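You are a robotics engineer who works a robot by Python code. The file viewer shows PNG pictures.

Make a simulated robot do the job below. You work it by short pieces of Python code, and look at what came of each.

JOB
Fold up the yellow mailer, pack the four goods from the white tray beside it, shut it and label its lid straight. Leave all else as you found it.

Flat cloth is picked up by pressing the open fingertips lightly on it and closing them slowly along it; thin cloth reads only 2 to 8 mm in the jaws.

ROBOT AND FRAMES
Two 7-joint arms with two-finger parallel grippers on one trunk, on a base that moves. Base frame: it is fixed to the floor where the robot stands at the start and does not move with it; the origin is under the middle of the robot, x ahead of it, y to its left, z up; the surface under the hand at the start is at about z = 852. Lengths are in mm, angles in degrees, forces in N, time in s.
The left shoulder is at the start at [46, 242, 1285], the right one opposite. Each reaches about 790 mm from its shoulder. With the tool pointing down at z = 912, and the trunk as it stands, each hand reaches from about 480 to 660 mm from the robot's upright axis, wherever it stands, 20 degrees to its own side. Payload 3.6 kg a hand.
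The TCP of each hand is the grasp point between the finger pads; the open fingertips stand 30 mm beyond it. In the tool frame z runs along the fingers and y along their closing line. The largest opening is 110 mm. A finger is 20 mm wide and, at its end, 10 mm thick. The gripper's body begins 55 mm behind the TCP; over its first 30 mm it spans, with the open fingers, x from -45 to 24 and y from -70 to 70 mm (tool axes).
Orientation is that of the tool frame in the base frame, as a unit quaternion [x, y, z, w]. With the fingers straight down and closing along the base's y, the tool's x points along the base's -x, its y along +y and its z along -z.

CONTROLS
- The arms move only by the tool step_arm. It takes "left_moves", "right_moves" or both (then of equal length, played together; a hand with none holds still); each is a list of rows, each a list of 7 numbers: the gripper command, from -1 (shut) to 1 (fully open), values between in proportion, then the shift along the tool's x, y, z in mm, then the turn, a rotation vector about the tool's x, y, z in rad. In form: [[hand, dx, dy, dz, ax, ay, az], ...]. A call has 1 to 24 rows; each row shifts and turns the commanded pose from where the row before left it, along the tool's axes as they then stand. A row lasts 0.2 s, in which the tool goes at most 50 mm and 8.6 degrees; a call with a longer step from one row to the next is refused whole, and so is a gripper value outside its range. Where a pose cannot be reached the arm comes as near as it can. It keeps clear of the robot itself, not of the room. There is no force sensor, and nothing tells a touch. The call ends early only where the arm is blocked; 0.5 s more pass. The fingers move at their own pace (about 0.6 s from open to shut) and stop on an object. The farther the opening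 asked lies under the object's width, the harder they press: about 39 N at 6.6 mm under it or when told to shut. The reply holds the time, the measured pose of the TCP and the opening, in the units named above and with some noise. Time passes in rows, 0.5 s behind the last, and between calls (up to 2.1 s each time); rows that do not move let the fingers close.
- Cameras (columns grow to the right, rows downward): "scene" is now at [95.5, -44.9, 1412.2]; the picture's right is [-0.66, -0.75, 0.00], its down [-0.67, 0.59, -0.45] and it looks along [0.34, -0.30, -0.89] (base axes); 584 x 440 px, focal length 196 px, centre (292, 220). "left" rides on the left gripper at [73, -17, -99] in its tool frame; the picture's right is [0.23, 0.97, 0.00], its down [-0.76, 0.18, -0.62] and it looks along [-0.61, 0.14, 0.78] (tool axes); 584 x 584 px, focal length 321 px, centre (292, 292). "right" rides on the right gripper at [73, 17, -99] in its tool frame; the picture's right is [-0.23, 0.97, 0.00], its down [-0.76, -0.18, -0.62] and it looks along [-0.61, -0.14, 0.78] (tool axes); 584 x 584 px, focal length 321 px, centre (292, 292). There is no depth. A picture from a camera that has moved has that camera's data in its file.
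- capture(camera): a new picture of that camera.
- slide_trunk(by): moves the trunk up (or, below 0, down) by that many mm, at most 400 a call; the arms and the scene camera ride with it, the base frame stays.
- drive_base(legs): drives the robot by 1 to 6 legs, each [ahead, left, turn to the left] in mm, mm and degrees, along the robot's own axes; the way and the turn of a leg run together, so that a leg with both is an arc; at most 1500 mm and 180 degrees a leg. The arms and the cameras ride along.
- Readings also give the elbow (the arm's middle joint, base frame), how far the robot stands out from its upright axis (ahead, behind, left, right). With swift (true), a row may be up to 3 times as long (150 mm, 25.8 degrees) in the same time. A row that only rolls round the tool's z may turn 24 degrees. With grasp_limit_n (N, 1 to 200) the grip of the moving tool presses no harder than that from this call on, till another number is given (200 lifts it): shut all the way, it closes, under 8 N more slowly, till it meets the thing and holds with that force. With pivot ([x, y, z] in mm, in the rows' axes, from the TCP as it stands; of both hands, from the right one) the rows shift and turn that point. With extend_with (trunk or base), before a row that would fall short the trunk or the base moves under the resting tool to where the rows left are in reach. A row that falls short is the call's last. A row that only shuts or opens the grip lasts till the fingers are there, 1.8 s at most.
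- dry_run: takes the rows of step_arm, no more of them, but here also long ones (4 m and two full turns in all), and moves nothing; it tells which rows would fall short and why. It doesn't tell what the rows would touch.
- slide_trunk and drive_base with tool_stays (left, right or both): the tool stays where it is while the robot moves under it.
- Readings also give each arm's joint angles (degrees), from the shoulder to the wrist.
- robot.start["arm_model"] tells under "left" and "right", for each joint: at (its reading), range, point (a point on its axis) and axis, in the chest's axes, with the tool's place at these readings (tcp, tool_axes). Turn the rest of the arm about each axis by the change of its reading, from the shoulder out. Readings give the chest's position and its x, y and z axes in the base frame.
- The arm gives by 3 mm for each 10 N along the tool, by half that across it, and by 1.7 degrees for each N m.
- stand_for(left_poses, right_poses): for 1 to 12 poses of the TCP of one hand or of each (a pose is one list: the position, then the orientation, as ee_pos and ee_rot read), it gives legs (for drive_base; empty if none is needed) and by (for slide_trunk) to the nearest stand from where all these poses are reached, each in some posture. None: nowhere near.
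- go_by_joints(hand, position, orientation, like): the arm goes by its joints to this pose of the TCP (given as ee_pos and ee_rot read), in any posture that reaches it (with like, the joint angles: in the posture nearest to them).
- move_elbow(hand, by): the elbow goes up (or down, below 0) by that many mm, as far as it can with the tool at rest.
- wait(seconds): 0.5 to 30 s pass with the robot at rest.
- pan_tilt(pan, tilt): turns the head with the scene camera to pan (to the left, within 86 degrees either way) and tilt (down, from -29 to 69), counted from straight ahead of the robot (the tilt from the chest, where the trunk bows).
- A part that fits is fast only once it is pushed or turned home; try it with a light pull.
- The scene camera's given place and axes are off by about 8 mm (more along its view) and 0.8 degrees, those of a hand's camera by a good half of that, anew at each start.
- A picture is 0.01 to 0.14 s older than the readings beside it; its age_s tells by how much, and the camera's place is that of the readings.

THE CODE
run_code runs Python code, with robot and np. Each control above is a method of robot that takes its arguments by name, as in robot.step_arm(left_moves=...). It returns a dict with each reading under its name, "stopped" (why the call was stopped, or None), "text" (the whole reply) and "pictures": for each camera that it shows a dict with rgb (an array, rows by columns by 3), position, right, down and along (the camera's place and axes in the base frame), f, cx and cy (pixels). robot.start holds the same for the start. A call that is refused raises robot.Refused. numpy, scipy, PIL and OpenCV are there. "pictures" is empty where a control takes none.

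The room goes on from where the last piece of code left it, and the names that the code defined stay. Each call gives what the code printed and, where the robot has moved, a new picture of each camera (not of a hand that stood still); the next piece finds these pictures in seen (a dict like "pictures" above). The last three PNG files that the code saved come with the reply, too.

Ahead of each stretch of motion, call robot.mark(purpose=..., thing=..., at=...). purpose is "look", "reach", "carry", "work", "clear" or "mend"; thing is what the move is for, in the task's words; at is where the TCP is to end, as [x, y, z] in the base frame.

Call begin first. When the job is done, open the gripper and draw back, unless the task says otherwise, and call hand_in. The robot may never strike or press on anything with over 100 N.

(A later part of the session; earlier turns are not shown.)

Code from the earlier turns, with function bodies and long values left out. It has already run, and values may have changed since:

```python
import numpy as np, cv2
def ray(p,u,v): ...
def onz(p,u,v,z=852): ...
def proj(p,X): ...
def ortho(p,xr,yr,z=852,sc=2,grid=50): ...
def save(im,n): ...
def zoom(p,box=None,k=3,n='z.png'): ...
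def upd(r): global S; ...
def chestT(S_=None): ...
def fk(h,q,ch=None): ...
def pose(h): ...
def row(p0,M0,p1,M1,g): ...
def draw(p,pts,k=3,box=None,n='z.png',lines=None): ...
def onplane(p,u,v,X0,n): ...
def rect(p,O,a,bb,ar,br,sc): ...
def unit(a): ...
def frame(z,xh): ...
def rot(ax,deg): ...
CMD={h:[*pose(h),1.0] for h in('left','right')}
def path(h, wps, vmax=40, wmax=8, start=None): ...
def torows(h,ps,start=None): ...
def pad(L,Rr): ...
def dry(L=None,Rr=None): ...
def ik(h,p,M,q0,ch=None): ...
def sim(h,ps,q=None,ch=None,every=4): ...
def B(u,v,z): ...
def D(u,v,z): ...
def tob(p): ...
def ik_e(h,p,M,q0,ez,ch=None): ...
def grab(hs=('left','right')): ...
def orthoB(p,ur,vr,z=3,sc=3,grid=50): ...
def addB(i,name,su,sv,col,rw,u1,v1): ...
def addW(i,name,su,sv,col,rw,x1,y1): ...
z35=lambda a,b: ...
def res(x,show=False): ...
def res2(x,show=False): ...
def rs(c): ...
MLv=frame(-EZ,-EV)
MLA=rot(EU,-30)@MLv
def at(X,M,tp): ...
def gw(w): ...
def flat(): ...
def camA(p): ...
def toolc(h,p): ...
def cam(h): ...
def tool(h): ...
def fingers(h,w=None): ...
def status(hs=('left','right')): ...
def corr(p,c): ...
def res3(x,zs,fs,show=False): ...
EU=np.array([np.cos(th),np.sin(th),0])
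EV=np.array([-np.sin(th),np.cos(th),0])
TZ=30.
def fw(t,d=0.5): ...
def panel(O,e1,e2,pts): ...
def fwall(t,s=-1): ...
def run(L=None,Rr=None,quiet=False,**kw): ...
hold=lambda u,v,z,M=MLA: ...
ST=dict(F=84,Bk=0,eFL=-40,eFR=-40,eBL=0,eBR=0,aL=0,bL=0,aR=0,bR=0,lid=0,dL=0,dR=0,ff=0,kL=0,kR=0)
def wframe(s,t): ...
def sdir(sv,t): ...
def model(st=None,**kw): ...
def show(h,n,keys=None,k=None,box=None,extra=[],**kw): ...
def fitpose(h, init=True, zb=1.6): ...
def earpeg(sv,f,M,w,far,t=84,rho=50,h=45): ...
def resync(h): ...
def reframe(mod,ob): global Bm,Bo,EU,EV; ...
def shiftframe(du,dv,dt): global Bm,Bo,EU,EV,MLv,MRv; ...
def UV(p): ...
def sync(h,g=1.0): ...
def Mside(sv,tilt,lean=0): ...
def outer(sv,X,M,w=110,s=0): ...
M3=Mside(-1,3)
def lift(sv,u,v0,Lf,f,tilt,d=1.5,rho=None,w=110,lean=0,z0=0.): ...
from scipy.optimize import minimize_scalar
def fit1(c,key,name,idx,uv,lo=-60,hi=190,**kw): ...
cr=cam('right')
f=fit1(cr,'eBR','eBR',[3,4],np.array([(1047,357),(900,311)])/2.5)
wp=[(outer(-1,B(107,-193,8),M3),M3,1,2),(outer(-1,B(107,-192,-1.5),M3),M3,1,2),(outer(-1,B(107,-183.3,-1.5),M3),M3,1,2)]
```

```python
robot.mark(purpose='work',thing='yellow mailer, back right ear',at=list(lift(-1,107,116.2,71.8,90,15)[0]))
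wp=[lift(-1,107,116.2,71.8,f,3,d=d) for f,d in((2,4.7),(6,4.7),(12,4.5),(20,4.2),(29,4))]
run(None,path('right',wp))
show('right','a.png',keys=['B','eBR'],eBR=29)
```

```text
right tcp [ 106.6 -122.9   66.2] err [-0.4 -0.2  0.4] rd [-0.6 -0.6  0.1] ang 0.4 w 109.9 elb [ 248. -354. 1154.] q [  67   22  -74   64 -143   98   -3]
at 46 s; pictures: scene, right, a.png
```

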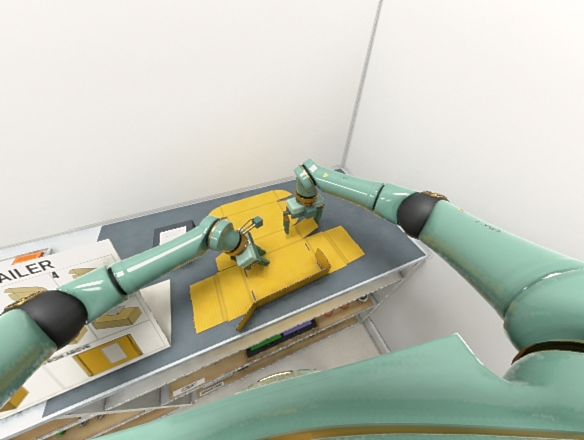

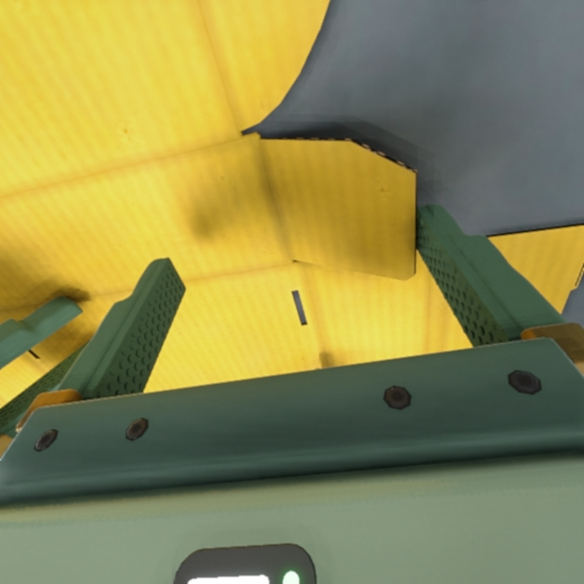

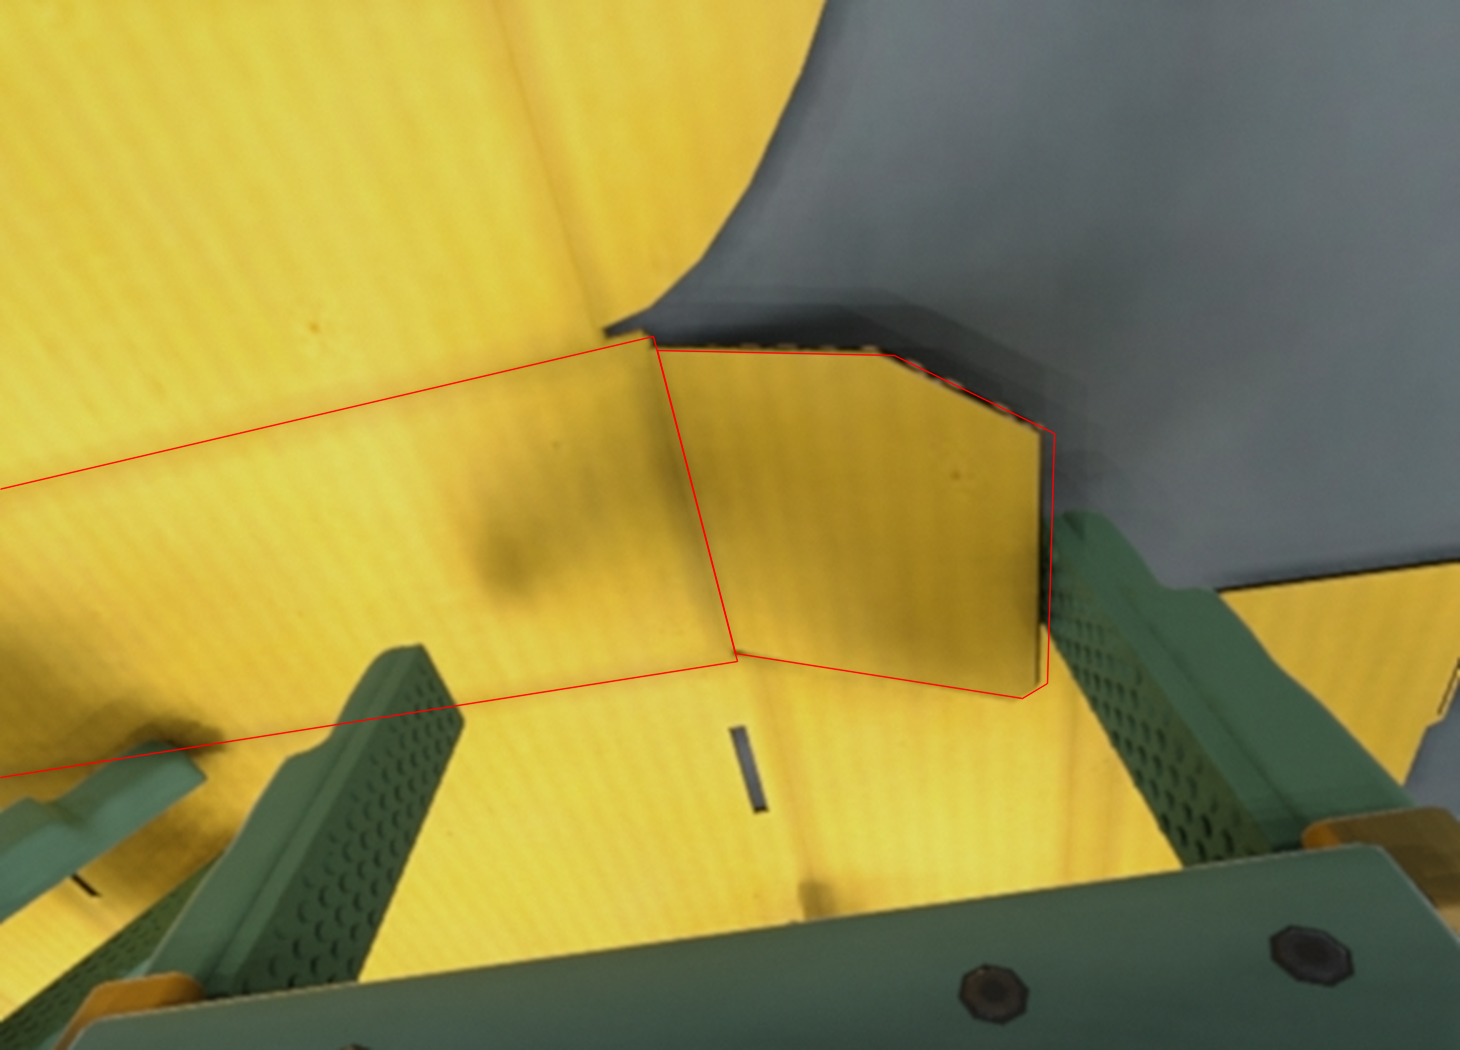

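```python
wp=[lift(-1,107,114.5,71.8,f,t,rho=rho,w=w) for f,t,rho,w in((38,10,68,110),(48,17,66,110),(60,22,62,110),(75,22,56,110),(95,22,50,110),(115,20,47,110),(135,18,45,110),(153,16,45,110),(168,15,45,110))]
wp+=[wp[-1]+(3,)]
wp+=[lift(-1,107,114.5,71.8,f,t,rho=rho) for f,t,rho in((145,13,52),(120,10,60),(95,6,66))]+[lift(-1,107,114.5,71.8,80,3,rho=84)]
Rr=path('right',wp)
if dry(None,Rr): run(None,Rr)
show('right','a.png',keys=['B','eBR','base','s1R'],eBR=90)
```

```text
dry 16 every row is in reach
right tcp [107.4 -76.5 116.7] err [0.4 0.4 0.1] rd [-0.8  1.3  1. ] ang 0.4 w 109.9 elb [ 263. -346. 1175.] q [  72   20  -75   70 -143  105    3]
at 49 s; pictures: scene, right, a.png
```

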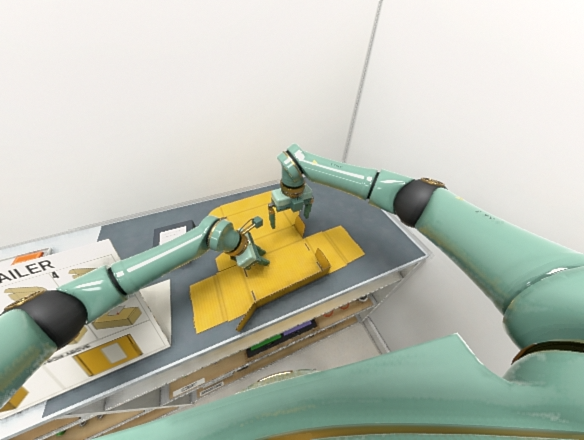

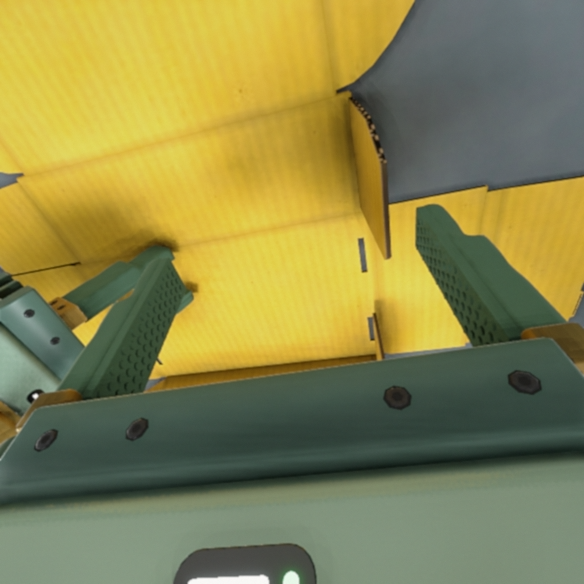

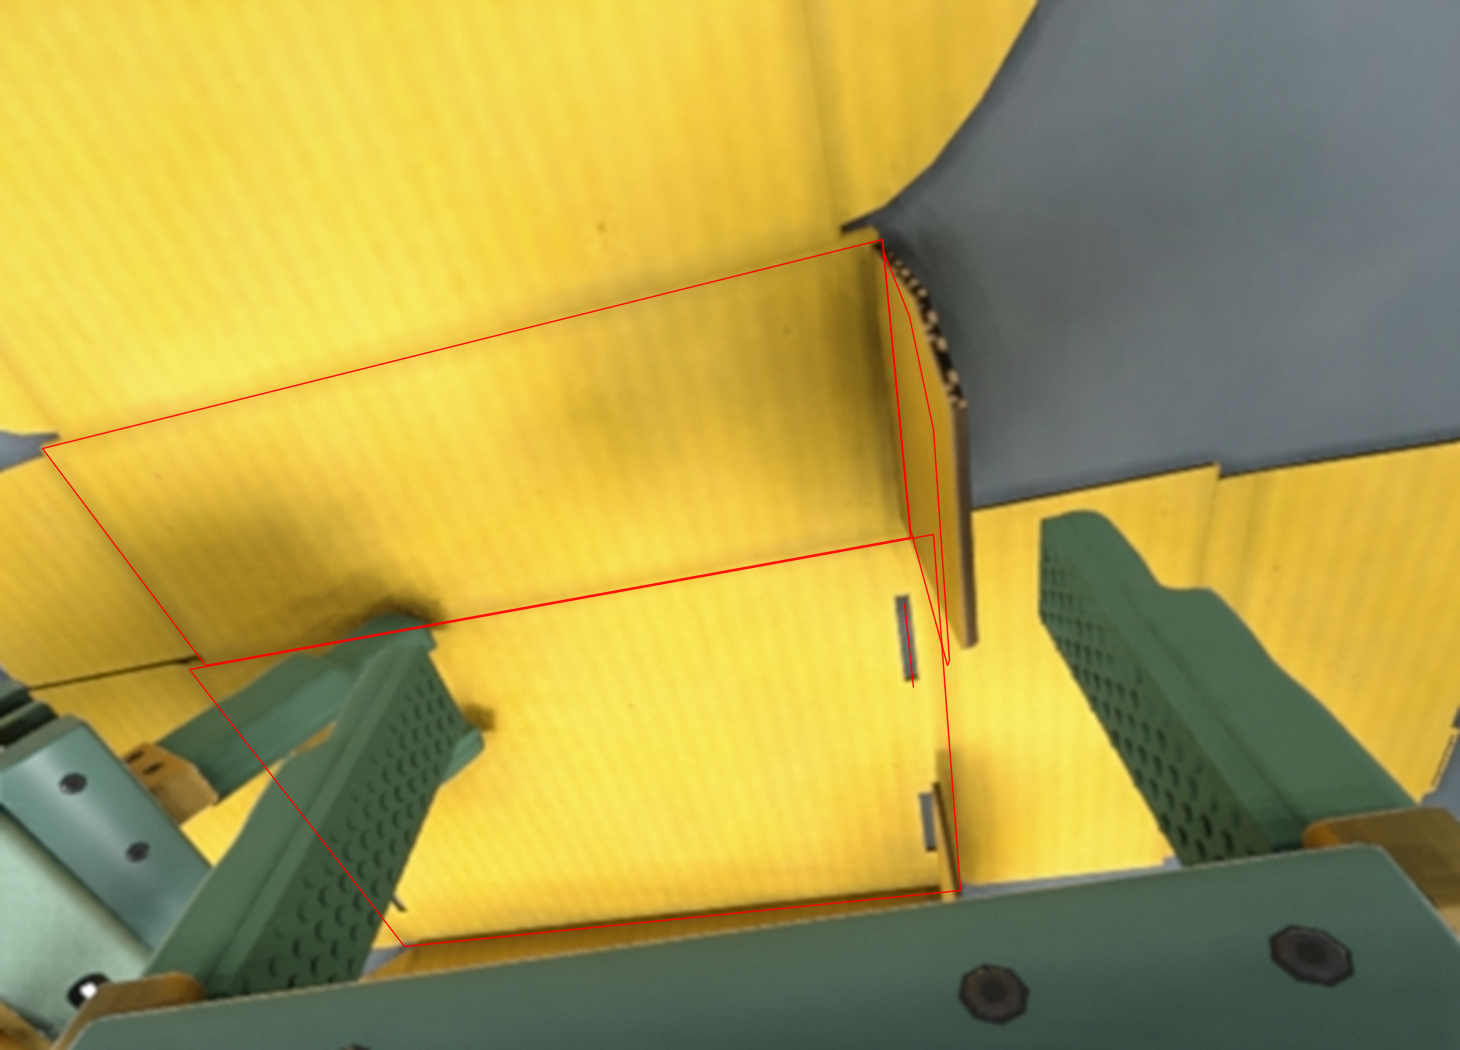

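```python
ST.update(eBR=86);shiftframe(1.2,1.0,0)
MLE=rot(EV,-6)@rot(EU,-25)@MLv;M0=Mside(-1,0)
L=path('left',[(CMD['left'][0]+D(0,10,35),None,gw(20)),(hold(10,85,95),MLA,gw(20),3),(earpeg(1,-50,MLE,20,-1,t=82,h=88)[0],MLE,gw(20),5)])
Rr=path('right',[(B(105,-76,126),M0,gw(90),2),(B(20,-55,126),M0,gw(90),4),(B(-28,-35,95),M0,gw(90),3)])
L2=path('left',[earpeg(1,-50,MLE,20,-1,t=82)+(3,)],start=L[-1])
Rr2=path('right',[(B(-28,-35,40),M0,gw(90),2),(B(-28,-35,27),M0,gw(90),2)],start=Rr[-1])
sim('left',L+L2)
robot.mark(purpose='reach',thing='yellow mailer, front left ear and base',at=list(L2[-1][0]))
L,Rr=pad(L,Rr)
if dry(L+L2,Rr+Rr2): run(L,Rr)
show('left','a.png',keys=['base','F','eFL','s1L','s-1L'],extra=fingers('left'));show('right','b.png',keys=['base','F','eFR','s1R','s-1R','s1L','s-1L'])
```

```text
left 3 [  60.   34.  -76.  110. -136.   76.  -29.] e 0.0 elbow [ 357.  351. 1136.] wrist [ 411.   66. 1142.]
left 7 [  61.   39.  -95.  138. -164.   82.   -1.] e 0.1 elbow [ 347.  379. 1140.] wrist [ 264.  102. 1133.]
left 11 [  89.   29. -134.  135. -164.   59.   34.] e 38.9 elbow [ 380.  361. 1199.] wrist [ 258.  121. 1092.]
dry 13 left hand would fall short: row 9, 10, 11, 12 (row 9: joint 5 at its end (1 is at the shoulder); short by 23.0 mm and 1.0 degrees; another posture of the arm reaches the last pose; with extend_with the robot looks for a place from which the rows are in reach)
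at 49 s; pictures: scene, a.png, b.png
```

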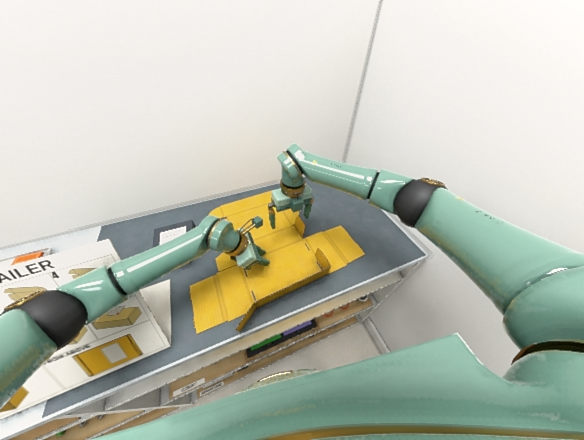

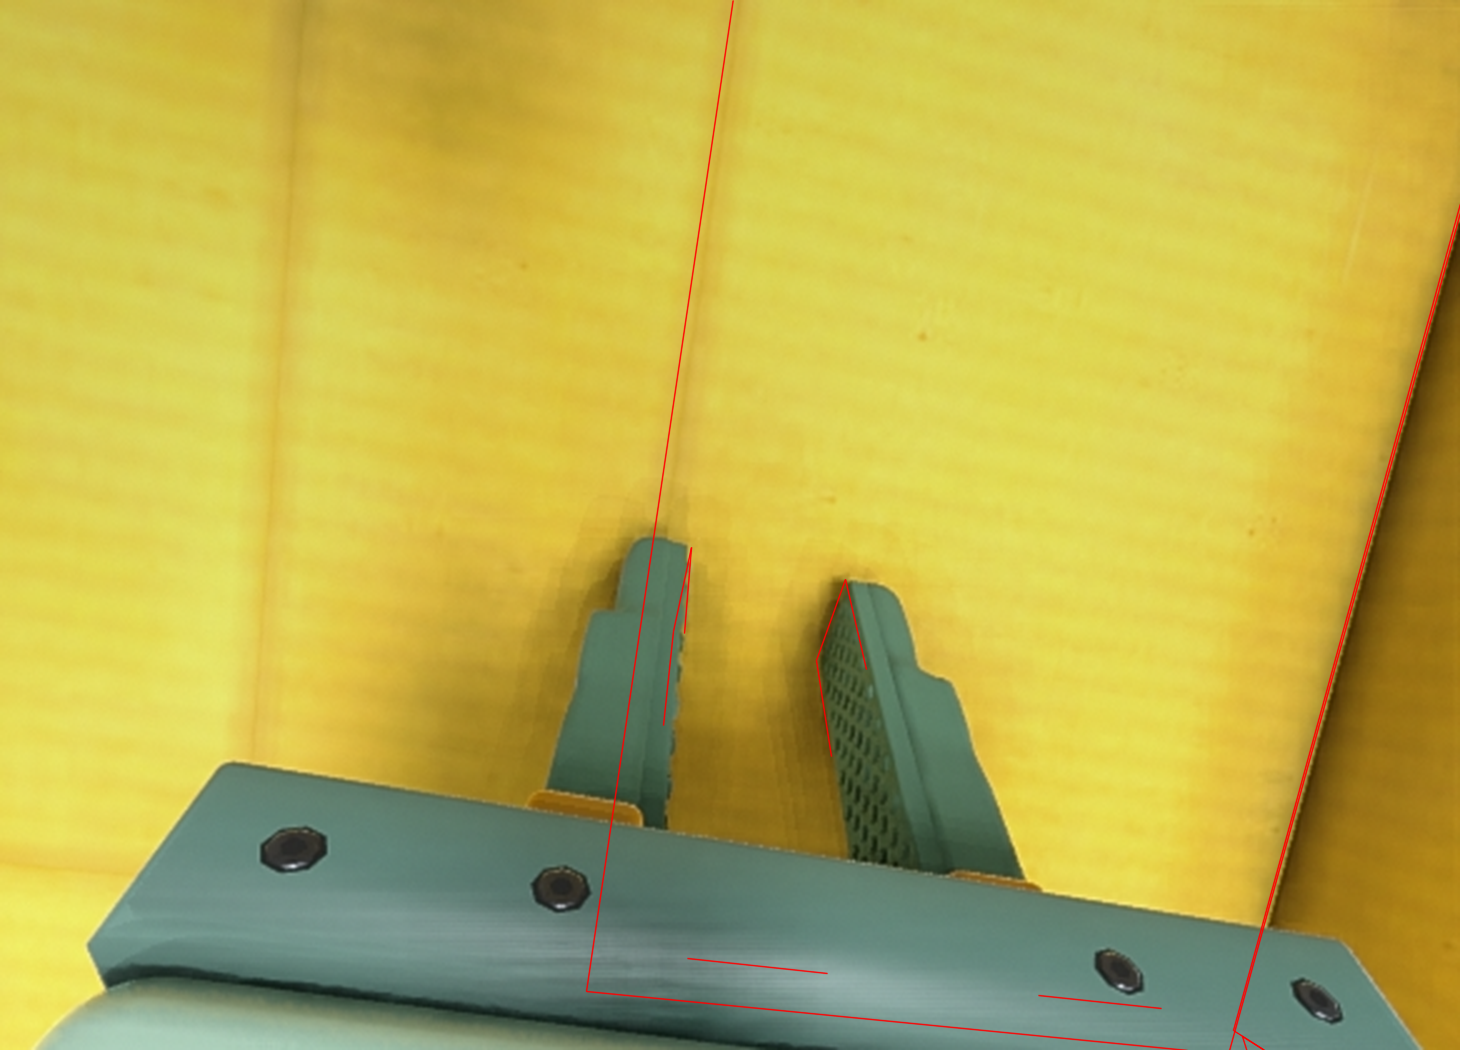

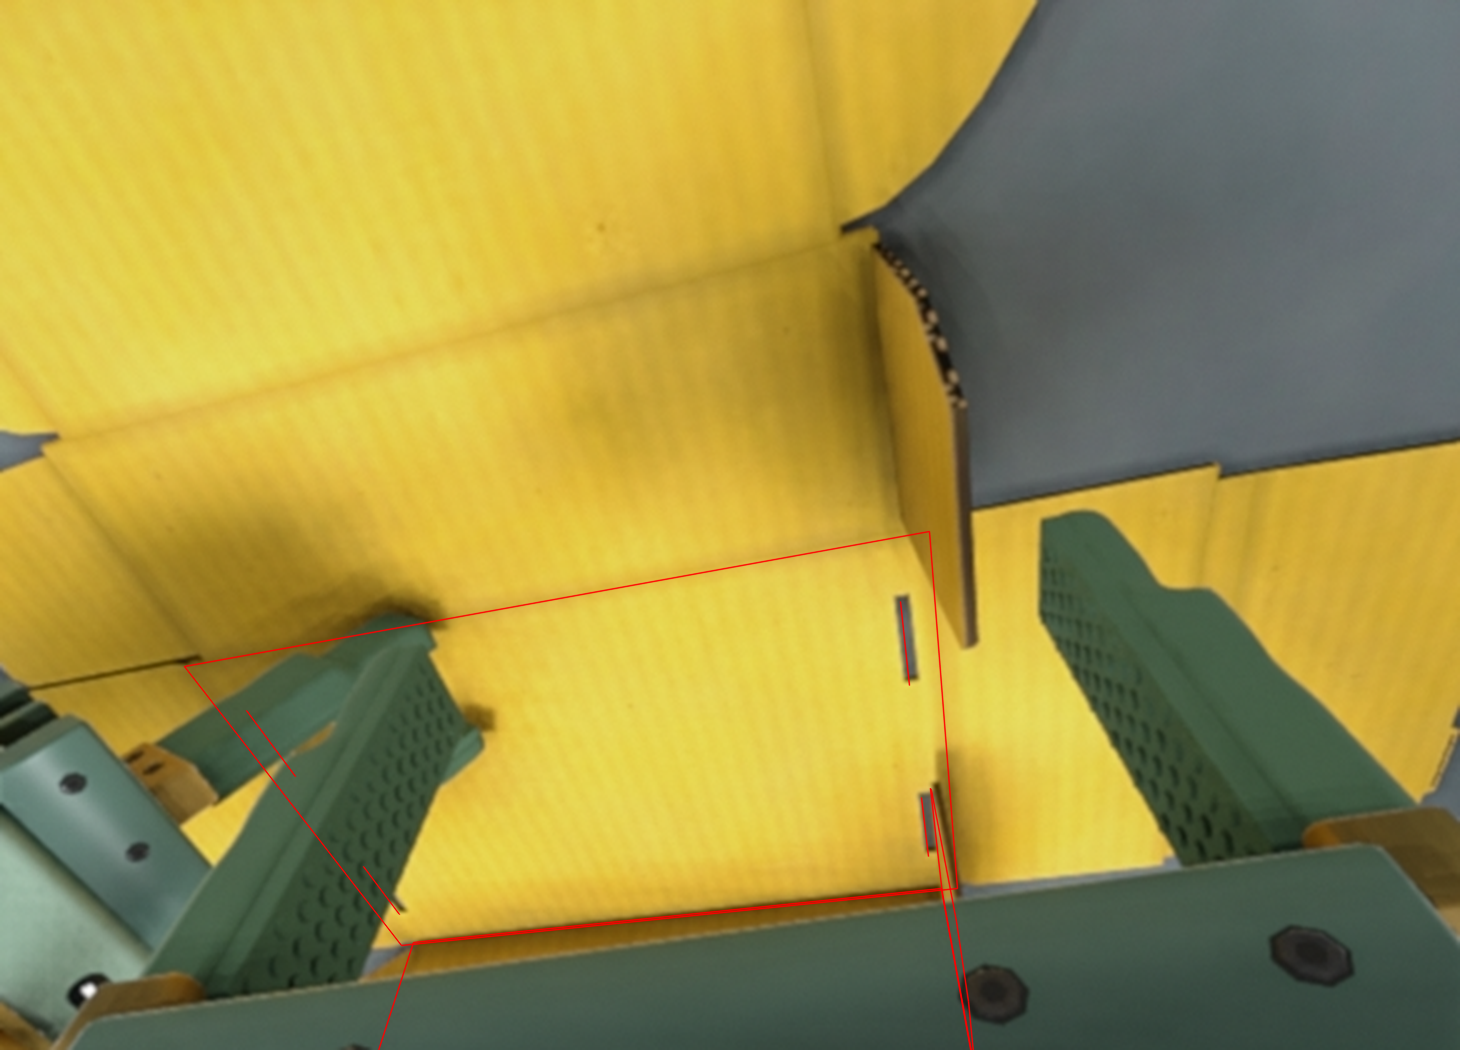

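```python
def fam(h,p,M,q,ezs=range(1300,1000,-50)):
    for ez in ezs:
        q_,e,pts=ik_e(h,p,M,q,ez);print('  ',ez,q_.round(0),round(e,1),UV(pts[3]),UV(pts[5]))
for lean,tilt in((6,25),(6,10),(-10,25),(15,25)):
    M=rot(EV,-lean)@rot(EU,-tilt)@MLv;print(lean,tilt)
    fam('left',earpeg(1,-50,M,20,-1,t=82)[0],M,[61,39,-95,138,-160,82,-1])
```

```text
6 25
   1300 [  80.   31. -123.  134. -164.   64.   24.] 16.6 [ 378.  347. 1200.] [ 249.  111. 1094.]
   1250 [  78.   32. -122.  134. -164.   65.   22.] 16.5 [ 376.  351. 1196.] [ 249.  112. 1094.]
   1200 [  77.   33. -120.  134. -164.   66.   21.] 16.5 [ 373.  355. 1191.] [ 249.  112. 1094.]
   1150 [  76.   34. -119.  134. -164.   66.   19.] 16.5 [ 370.  359. 1186.] [ 249.  112. 1094.]
   1100 [  75.   34. -118.  134. -164.   67.   18.] 16.6 [ 367.  362. 1181.] [ 249.  113. 1093.]
   1050 [  73.   35. -116.  134. -164.   68.   16.] 16.6 [ 364.  366. 1177.] [ 249.  113. 1093.]
6 10
   1300 [ 101.    3. -139.  132. -153.   60.   52.] 0.0 [ 397.  197. 1300.] [ 230.   63. 1105.]
   1250 [  91.   13. -130.  132. -155.   73.   36.] 0.0 [ 401.  246. 1250.] [ 230.   63. 1105.]
   1200 [  81.   20. -121.  132. -160.   84.   22.] 0.0 [ 390.  284. 1200.] [ 230.   63. 1105.]
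   1150 [  74.   23. -114.  132. -164.   91.   13.] 0.2 [ 378.  303. 1170.] [ 230.   63. 1105.]
   1100 [  73.   23. -114.  131. -164.   91.   13.] 0.6 [ 377.  304. 1169.] [ 230.   63. 1105.]
   1050 [  73.   23. -113.  131. -164.   92.   12.] 1.0 [ 377.  305. 1168.] [ 231.   63. 1105.]
-10 25
   1300 [ 101.   18. -145.  130. -158.   28.   62.] 0.0 [ 402.  281. 1300.] [ 285.  120. 1090.]
   1250 [  91.   29. -133.  130. -145.   39.   33.] 0.0 [ 391.  337. 1250.] [ 285.  120. 1090.]
   1200 [  78.   37. -119.  130. -142.   52.   15.] 0.0 [ 368.  374. 1200.] [ 285.  120. 1090.]
   1150 [  63.   41. -102.  130. -144.   64.    1.] 0.0 [ 335.  399. 1150.] [ 285.  120. 1090.]
   1100 [  46.   42.  -83.  130. -149.   78.  -14.] 0.0 [ 293.  409. 1100.] [ 285.  120. 1090.]
   1050 [  28.   38.  -64.  130. -158.   93.  -30.] 0.0 [ 238.  403. 1050.] [ 285.  120. 1090.]
15 25
   1300 [  92.   17. -133.  134. -164.   65.   38.] 41.6 [ 401.  272. 1253.] [ 237.   88. 1102.]
   1250 [  91.   18. -133.  134. -164.   66.   37.] 41.6 [ 401.  276. 1250.] [ 238.   88. 1102.]
   1200 [  90.   19. -132.  134. -164.   66.   36.] 41.6 [ 400.  281. 1247.] [ 239.   89. 1101.]
   1150 [  90.   20. -131.  134. -164.   66.   35.] 41.6 [ 399.  285. 1243.] [ 239.   90. 1101.]
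   1100 [  89.   20. -131.  134. -164.   67.   33.] 41.6 [ 399.  289. 1240.] [ 240.   91. 1101.]
   1050 [  88.   21. -130.  134. -164.   67.   32.] 41.7 [ 398.  293. 1237.] [ 240.   91. 1101.]
at 49 s; pictures: none, as the robot has not moved
```

```python
ML=lambda lean,tilt: rot(EV,-lean)@rot(EU,-tilt)@MLv
Ms=ML(-5,18)
L=path('left',[(CMD['left'][0]+D(0,10,35),None,gw(20)),(hold(10,85,95),ML(-3,25),gw(20),3),(earpeg(1,-58,Ms,20,-1,t=82,h=88)[0],Ms,gw(20),5)])
L2=path('left',[earpeg(1,-58,Ms,20,-1,t=82)+(3,)],start=L[-1])
O,r_,n_=wframe(-1,82);MLE=ML(6,22)
pinchL=at(O+(115.3-38)*EV+42*r_+1*n_,MLE,(0,0,TZ))
def earsweepL():
    wp=[earpeg(1,f,ML(le,ti),68,-1,t=82)+(n,) for f,n,le,ti in((-20,2,-6,18),(5,1,-5,18),(28,1,-4,19),(52,1,-2,20),(74,1,1,20),(95,1,3,21),(116,1,5,22),(135,1,6,22))]
    return wp+[(pinchL,MLE,gw(60)),(pinchL,MLE,gw(7),3)]
L3=path('left',earsweepL(),start=L2[-1])
sim('left',L+L2+L3,every=2)
L,Rr=pad(L,Rr)
if dry(L+L2+L3,Rr+Rr2):
    robot.mark(purpose='reach',thing='yellow mailer, front left ear and base',at=list(L2[-1][0]))
    run(L,Rr)
show('left','a.png',keys=['base','F','eFL','s1L','s-1L'],extra=fingers('left'));show('right','b.png',keys=['base','F','eFR','s1R','s-1R','s1L','s-1L'])
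```

```text
left 1 [  59.   27.  -77.   96. -133.   73.  -35.] e 0.0 elbow [ 359.  317. 1123.] wrist [ 442.   41. 1103.]
left 3 [  63.   31.  -77.  108. -135.   81.  -28.] e 0.0 elbow [ 366.  337. 1145.] wrist [ 417.   52. 1150.]
left 5 [  61.   34.  -81.  120. -142.   86.  -19.] e 0.0 elbow [ 358.  352. 1139.] wrist [ 355.   63. 1148.]
left 7 [  59.   35.  -86.  131. -151.   91.  -10.] e 0.0 elbow [ 351.  357. 1130.] wrist [ 294.   73. 1145.]
left 9 [  57.   35.  -90.  134. -156.   92.   -6.] e 0.0 elbow [ 343.  358. 1118.] wrist [ 266.   79. 1129.]
left 11 [  54.   35.  -91.  130. -158.   88.   -8.] e 0.0 elbow [ 334.  361. 1108.] wrist [ 270.   79. 1101.]
left 13 [  53.   41.  -91.  134. -156.   86.   -9.] e 0.0 elbow [ 326.  390. 1118.] wrist [ 272.  106. 1106.]
left 15 [  55.   44.  -88.  131. -151.   83.  -14.] e 0.0 elbow [ 328.  403. 1132.] wrist [ 304.  116. 1110.]
left 17 [  57.   40.  -88.  127. -154.   83.  -14.] e 0.0 elbow [ 339.  383. 1130.] wrist [ 316.   95. 1110.]
left 19 [  57.   34.  -89.  124. -160.   83.  -11.] e 0.0 elbow [ 345.  353. 1119.] wrist [ 308.   66. 1105.]
left 21 [  57.   28.  -91.  121. -164.   85.   -9.] e 0.0 elbow [ 349.  323. 1110.] wrist [ 295.   39. 1098.]
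left 23 [  57.   28.  -91.  121. -164.   85.   -9.] e 0.0 elbow [ 349.  323. 1110.] wrist [ 295.   39. 1098.]
left 24 [  57.   28.  -91.  121. -164.   85.   -9.] e 0.0 elbow [ 349.  323. 1110.] wrist [ 295.   39. 1098.]
dry 25 every row is in reach
left tcp [-148.7  142.5  114.4] err [0.9 1.8 3.3] rd [0.5 3.1 2.6] ang 0.6 w 19.7 elb [ 336.  368. 1130.] q [  59   35  -89  137 -155   94   -5]
right tcp [-29.2 -36.1  94.9] err [-1.2 -1.1 -0.1] rd [-0.  -1.2 -1.6] ang 0.3 w 89.7 elb [ 228. -394. 1165.] q [  68   30  -86  106 -148  105   30]
at 52 s; pictures: scene, right, left, a.png, b.png
```

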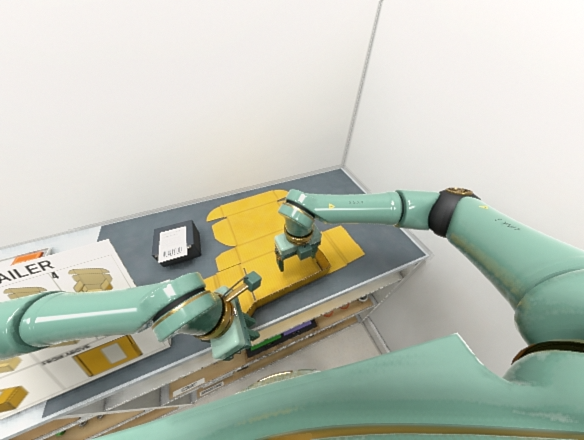

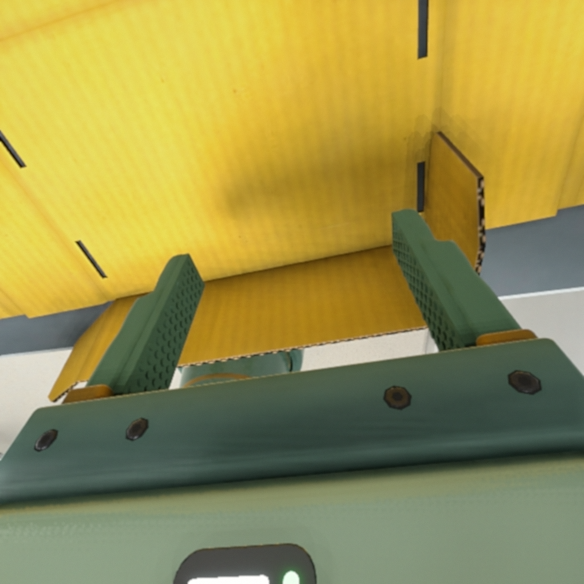

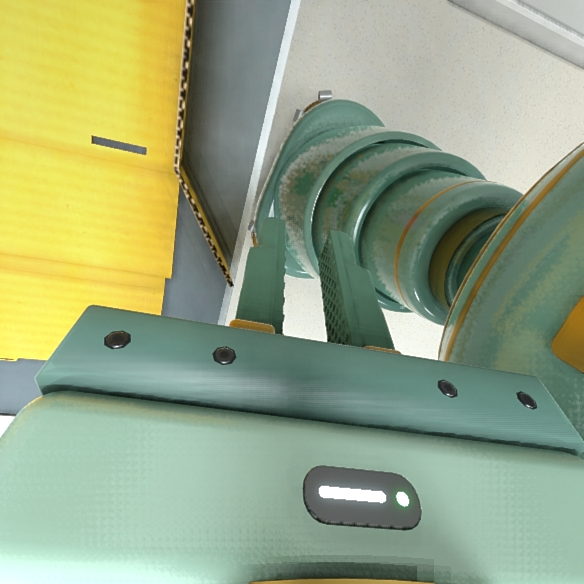

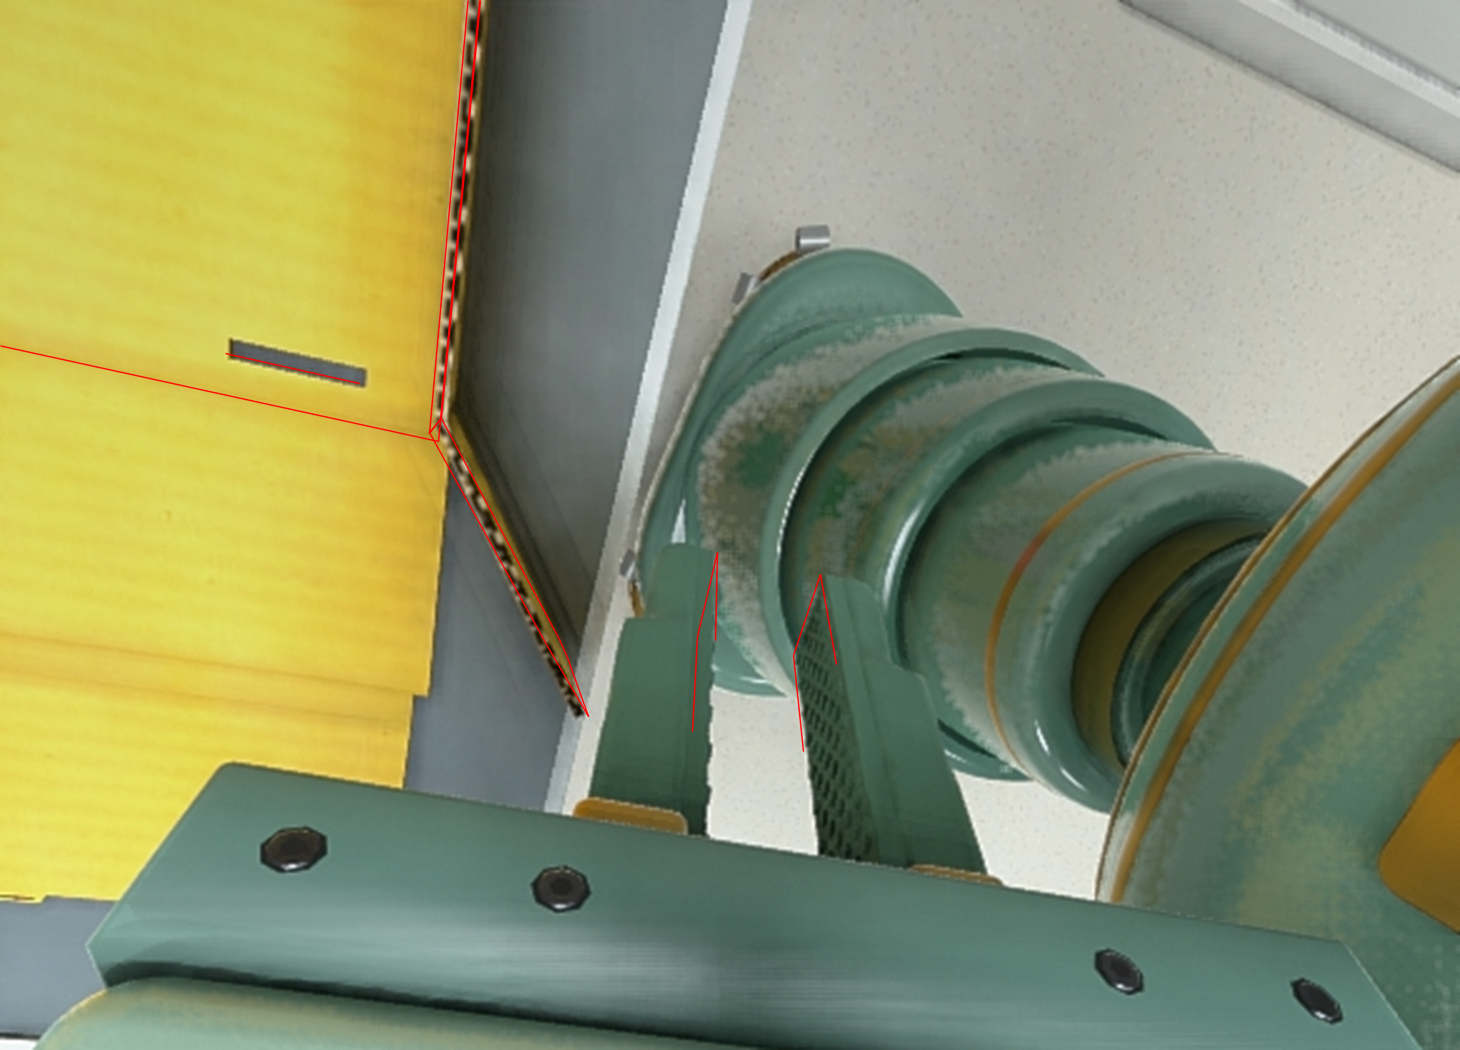

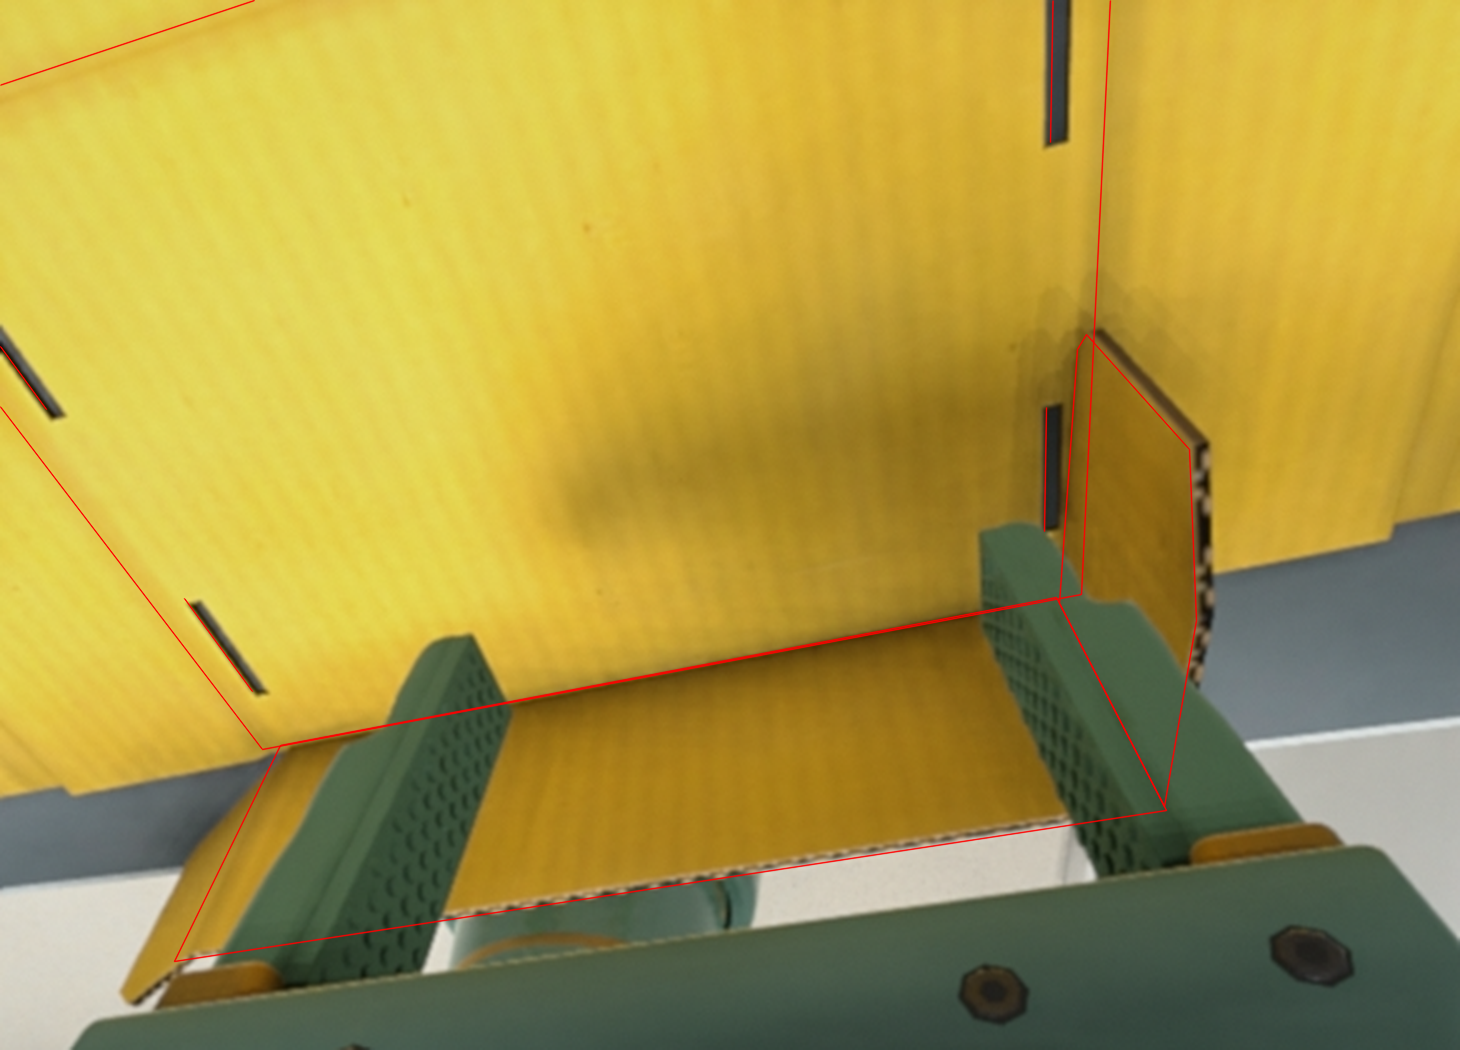

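```python
sync('left');sync('right',.5);shiftframe(0,-1.5,0)
L2=path('left',[earpeg(1,-54,Ms,20,-1,t=82)+(3,),earpeg(1,-52,Ms,20,-1,t=82)])
Rr2=path('right',[(B(-28,-35,40),M0,gw(90),2),(B(-28,-35,26.5),M0,gw(90),2)])
O,r_,n_=wframe(-1,82);pinchL=at(O+(115.3-38)*EV+42*r_+1*n_,MLE,(0,0,TZ))
L3=path('left',earsweepL(),start=L2[-1])
if dry(L2+L3,Rr2):
    robot.mark(purpose='work',thing='yellow mailer, front left ear',at=list(pinchL))
    run(L2+L3,Rr2)
show('left','a.png',keys=['base','F','s1L','s-1L']);show('right','b.png',keys=['base','F','eFR','s1R','s-1R','s1L','s-1L'])
```

```text
dry 17 every row is in reach
left tcp [-81.1  89.1  70.4] err [ 3.   0.6 -0. ] rd [ 1.1 -1.   0.9] ang 0.9 w 8.8 elb [ 340.  333. 1111.] q [  57   27  -91  120 -165   86   -8]
right tcp [-26.8 -33.5  32.9] err [1.2 1.5 6.4] rd [0.5 0.2 7.4] ang 0.2 w 89.7 elb [ 222. -383. 1141.] q [  64   28  -91   99 -148   95   32]
at 56 s; pictures: scene, right, left, a.png, b.png
```

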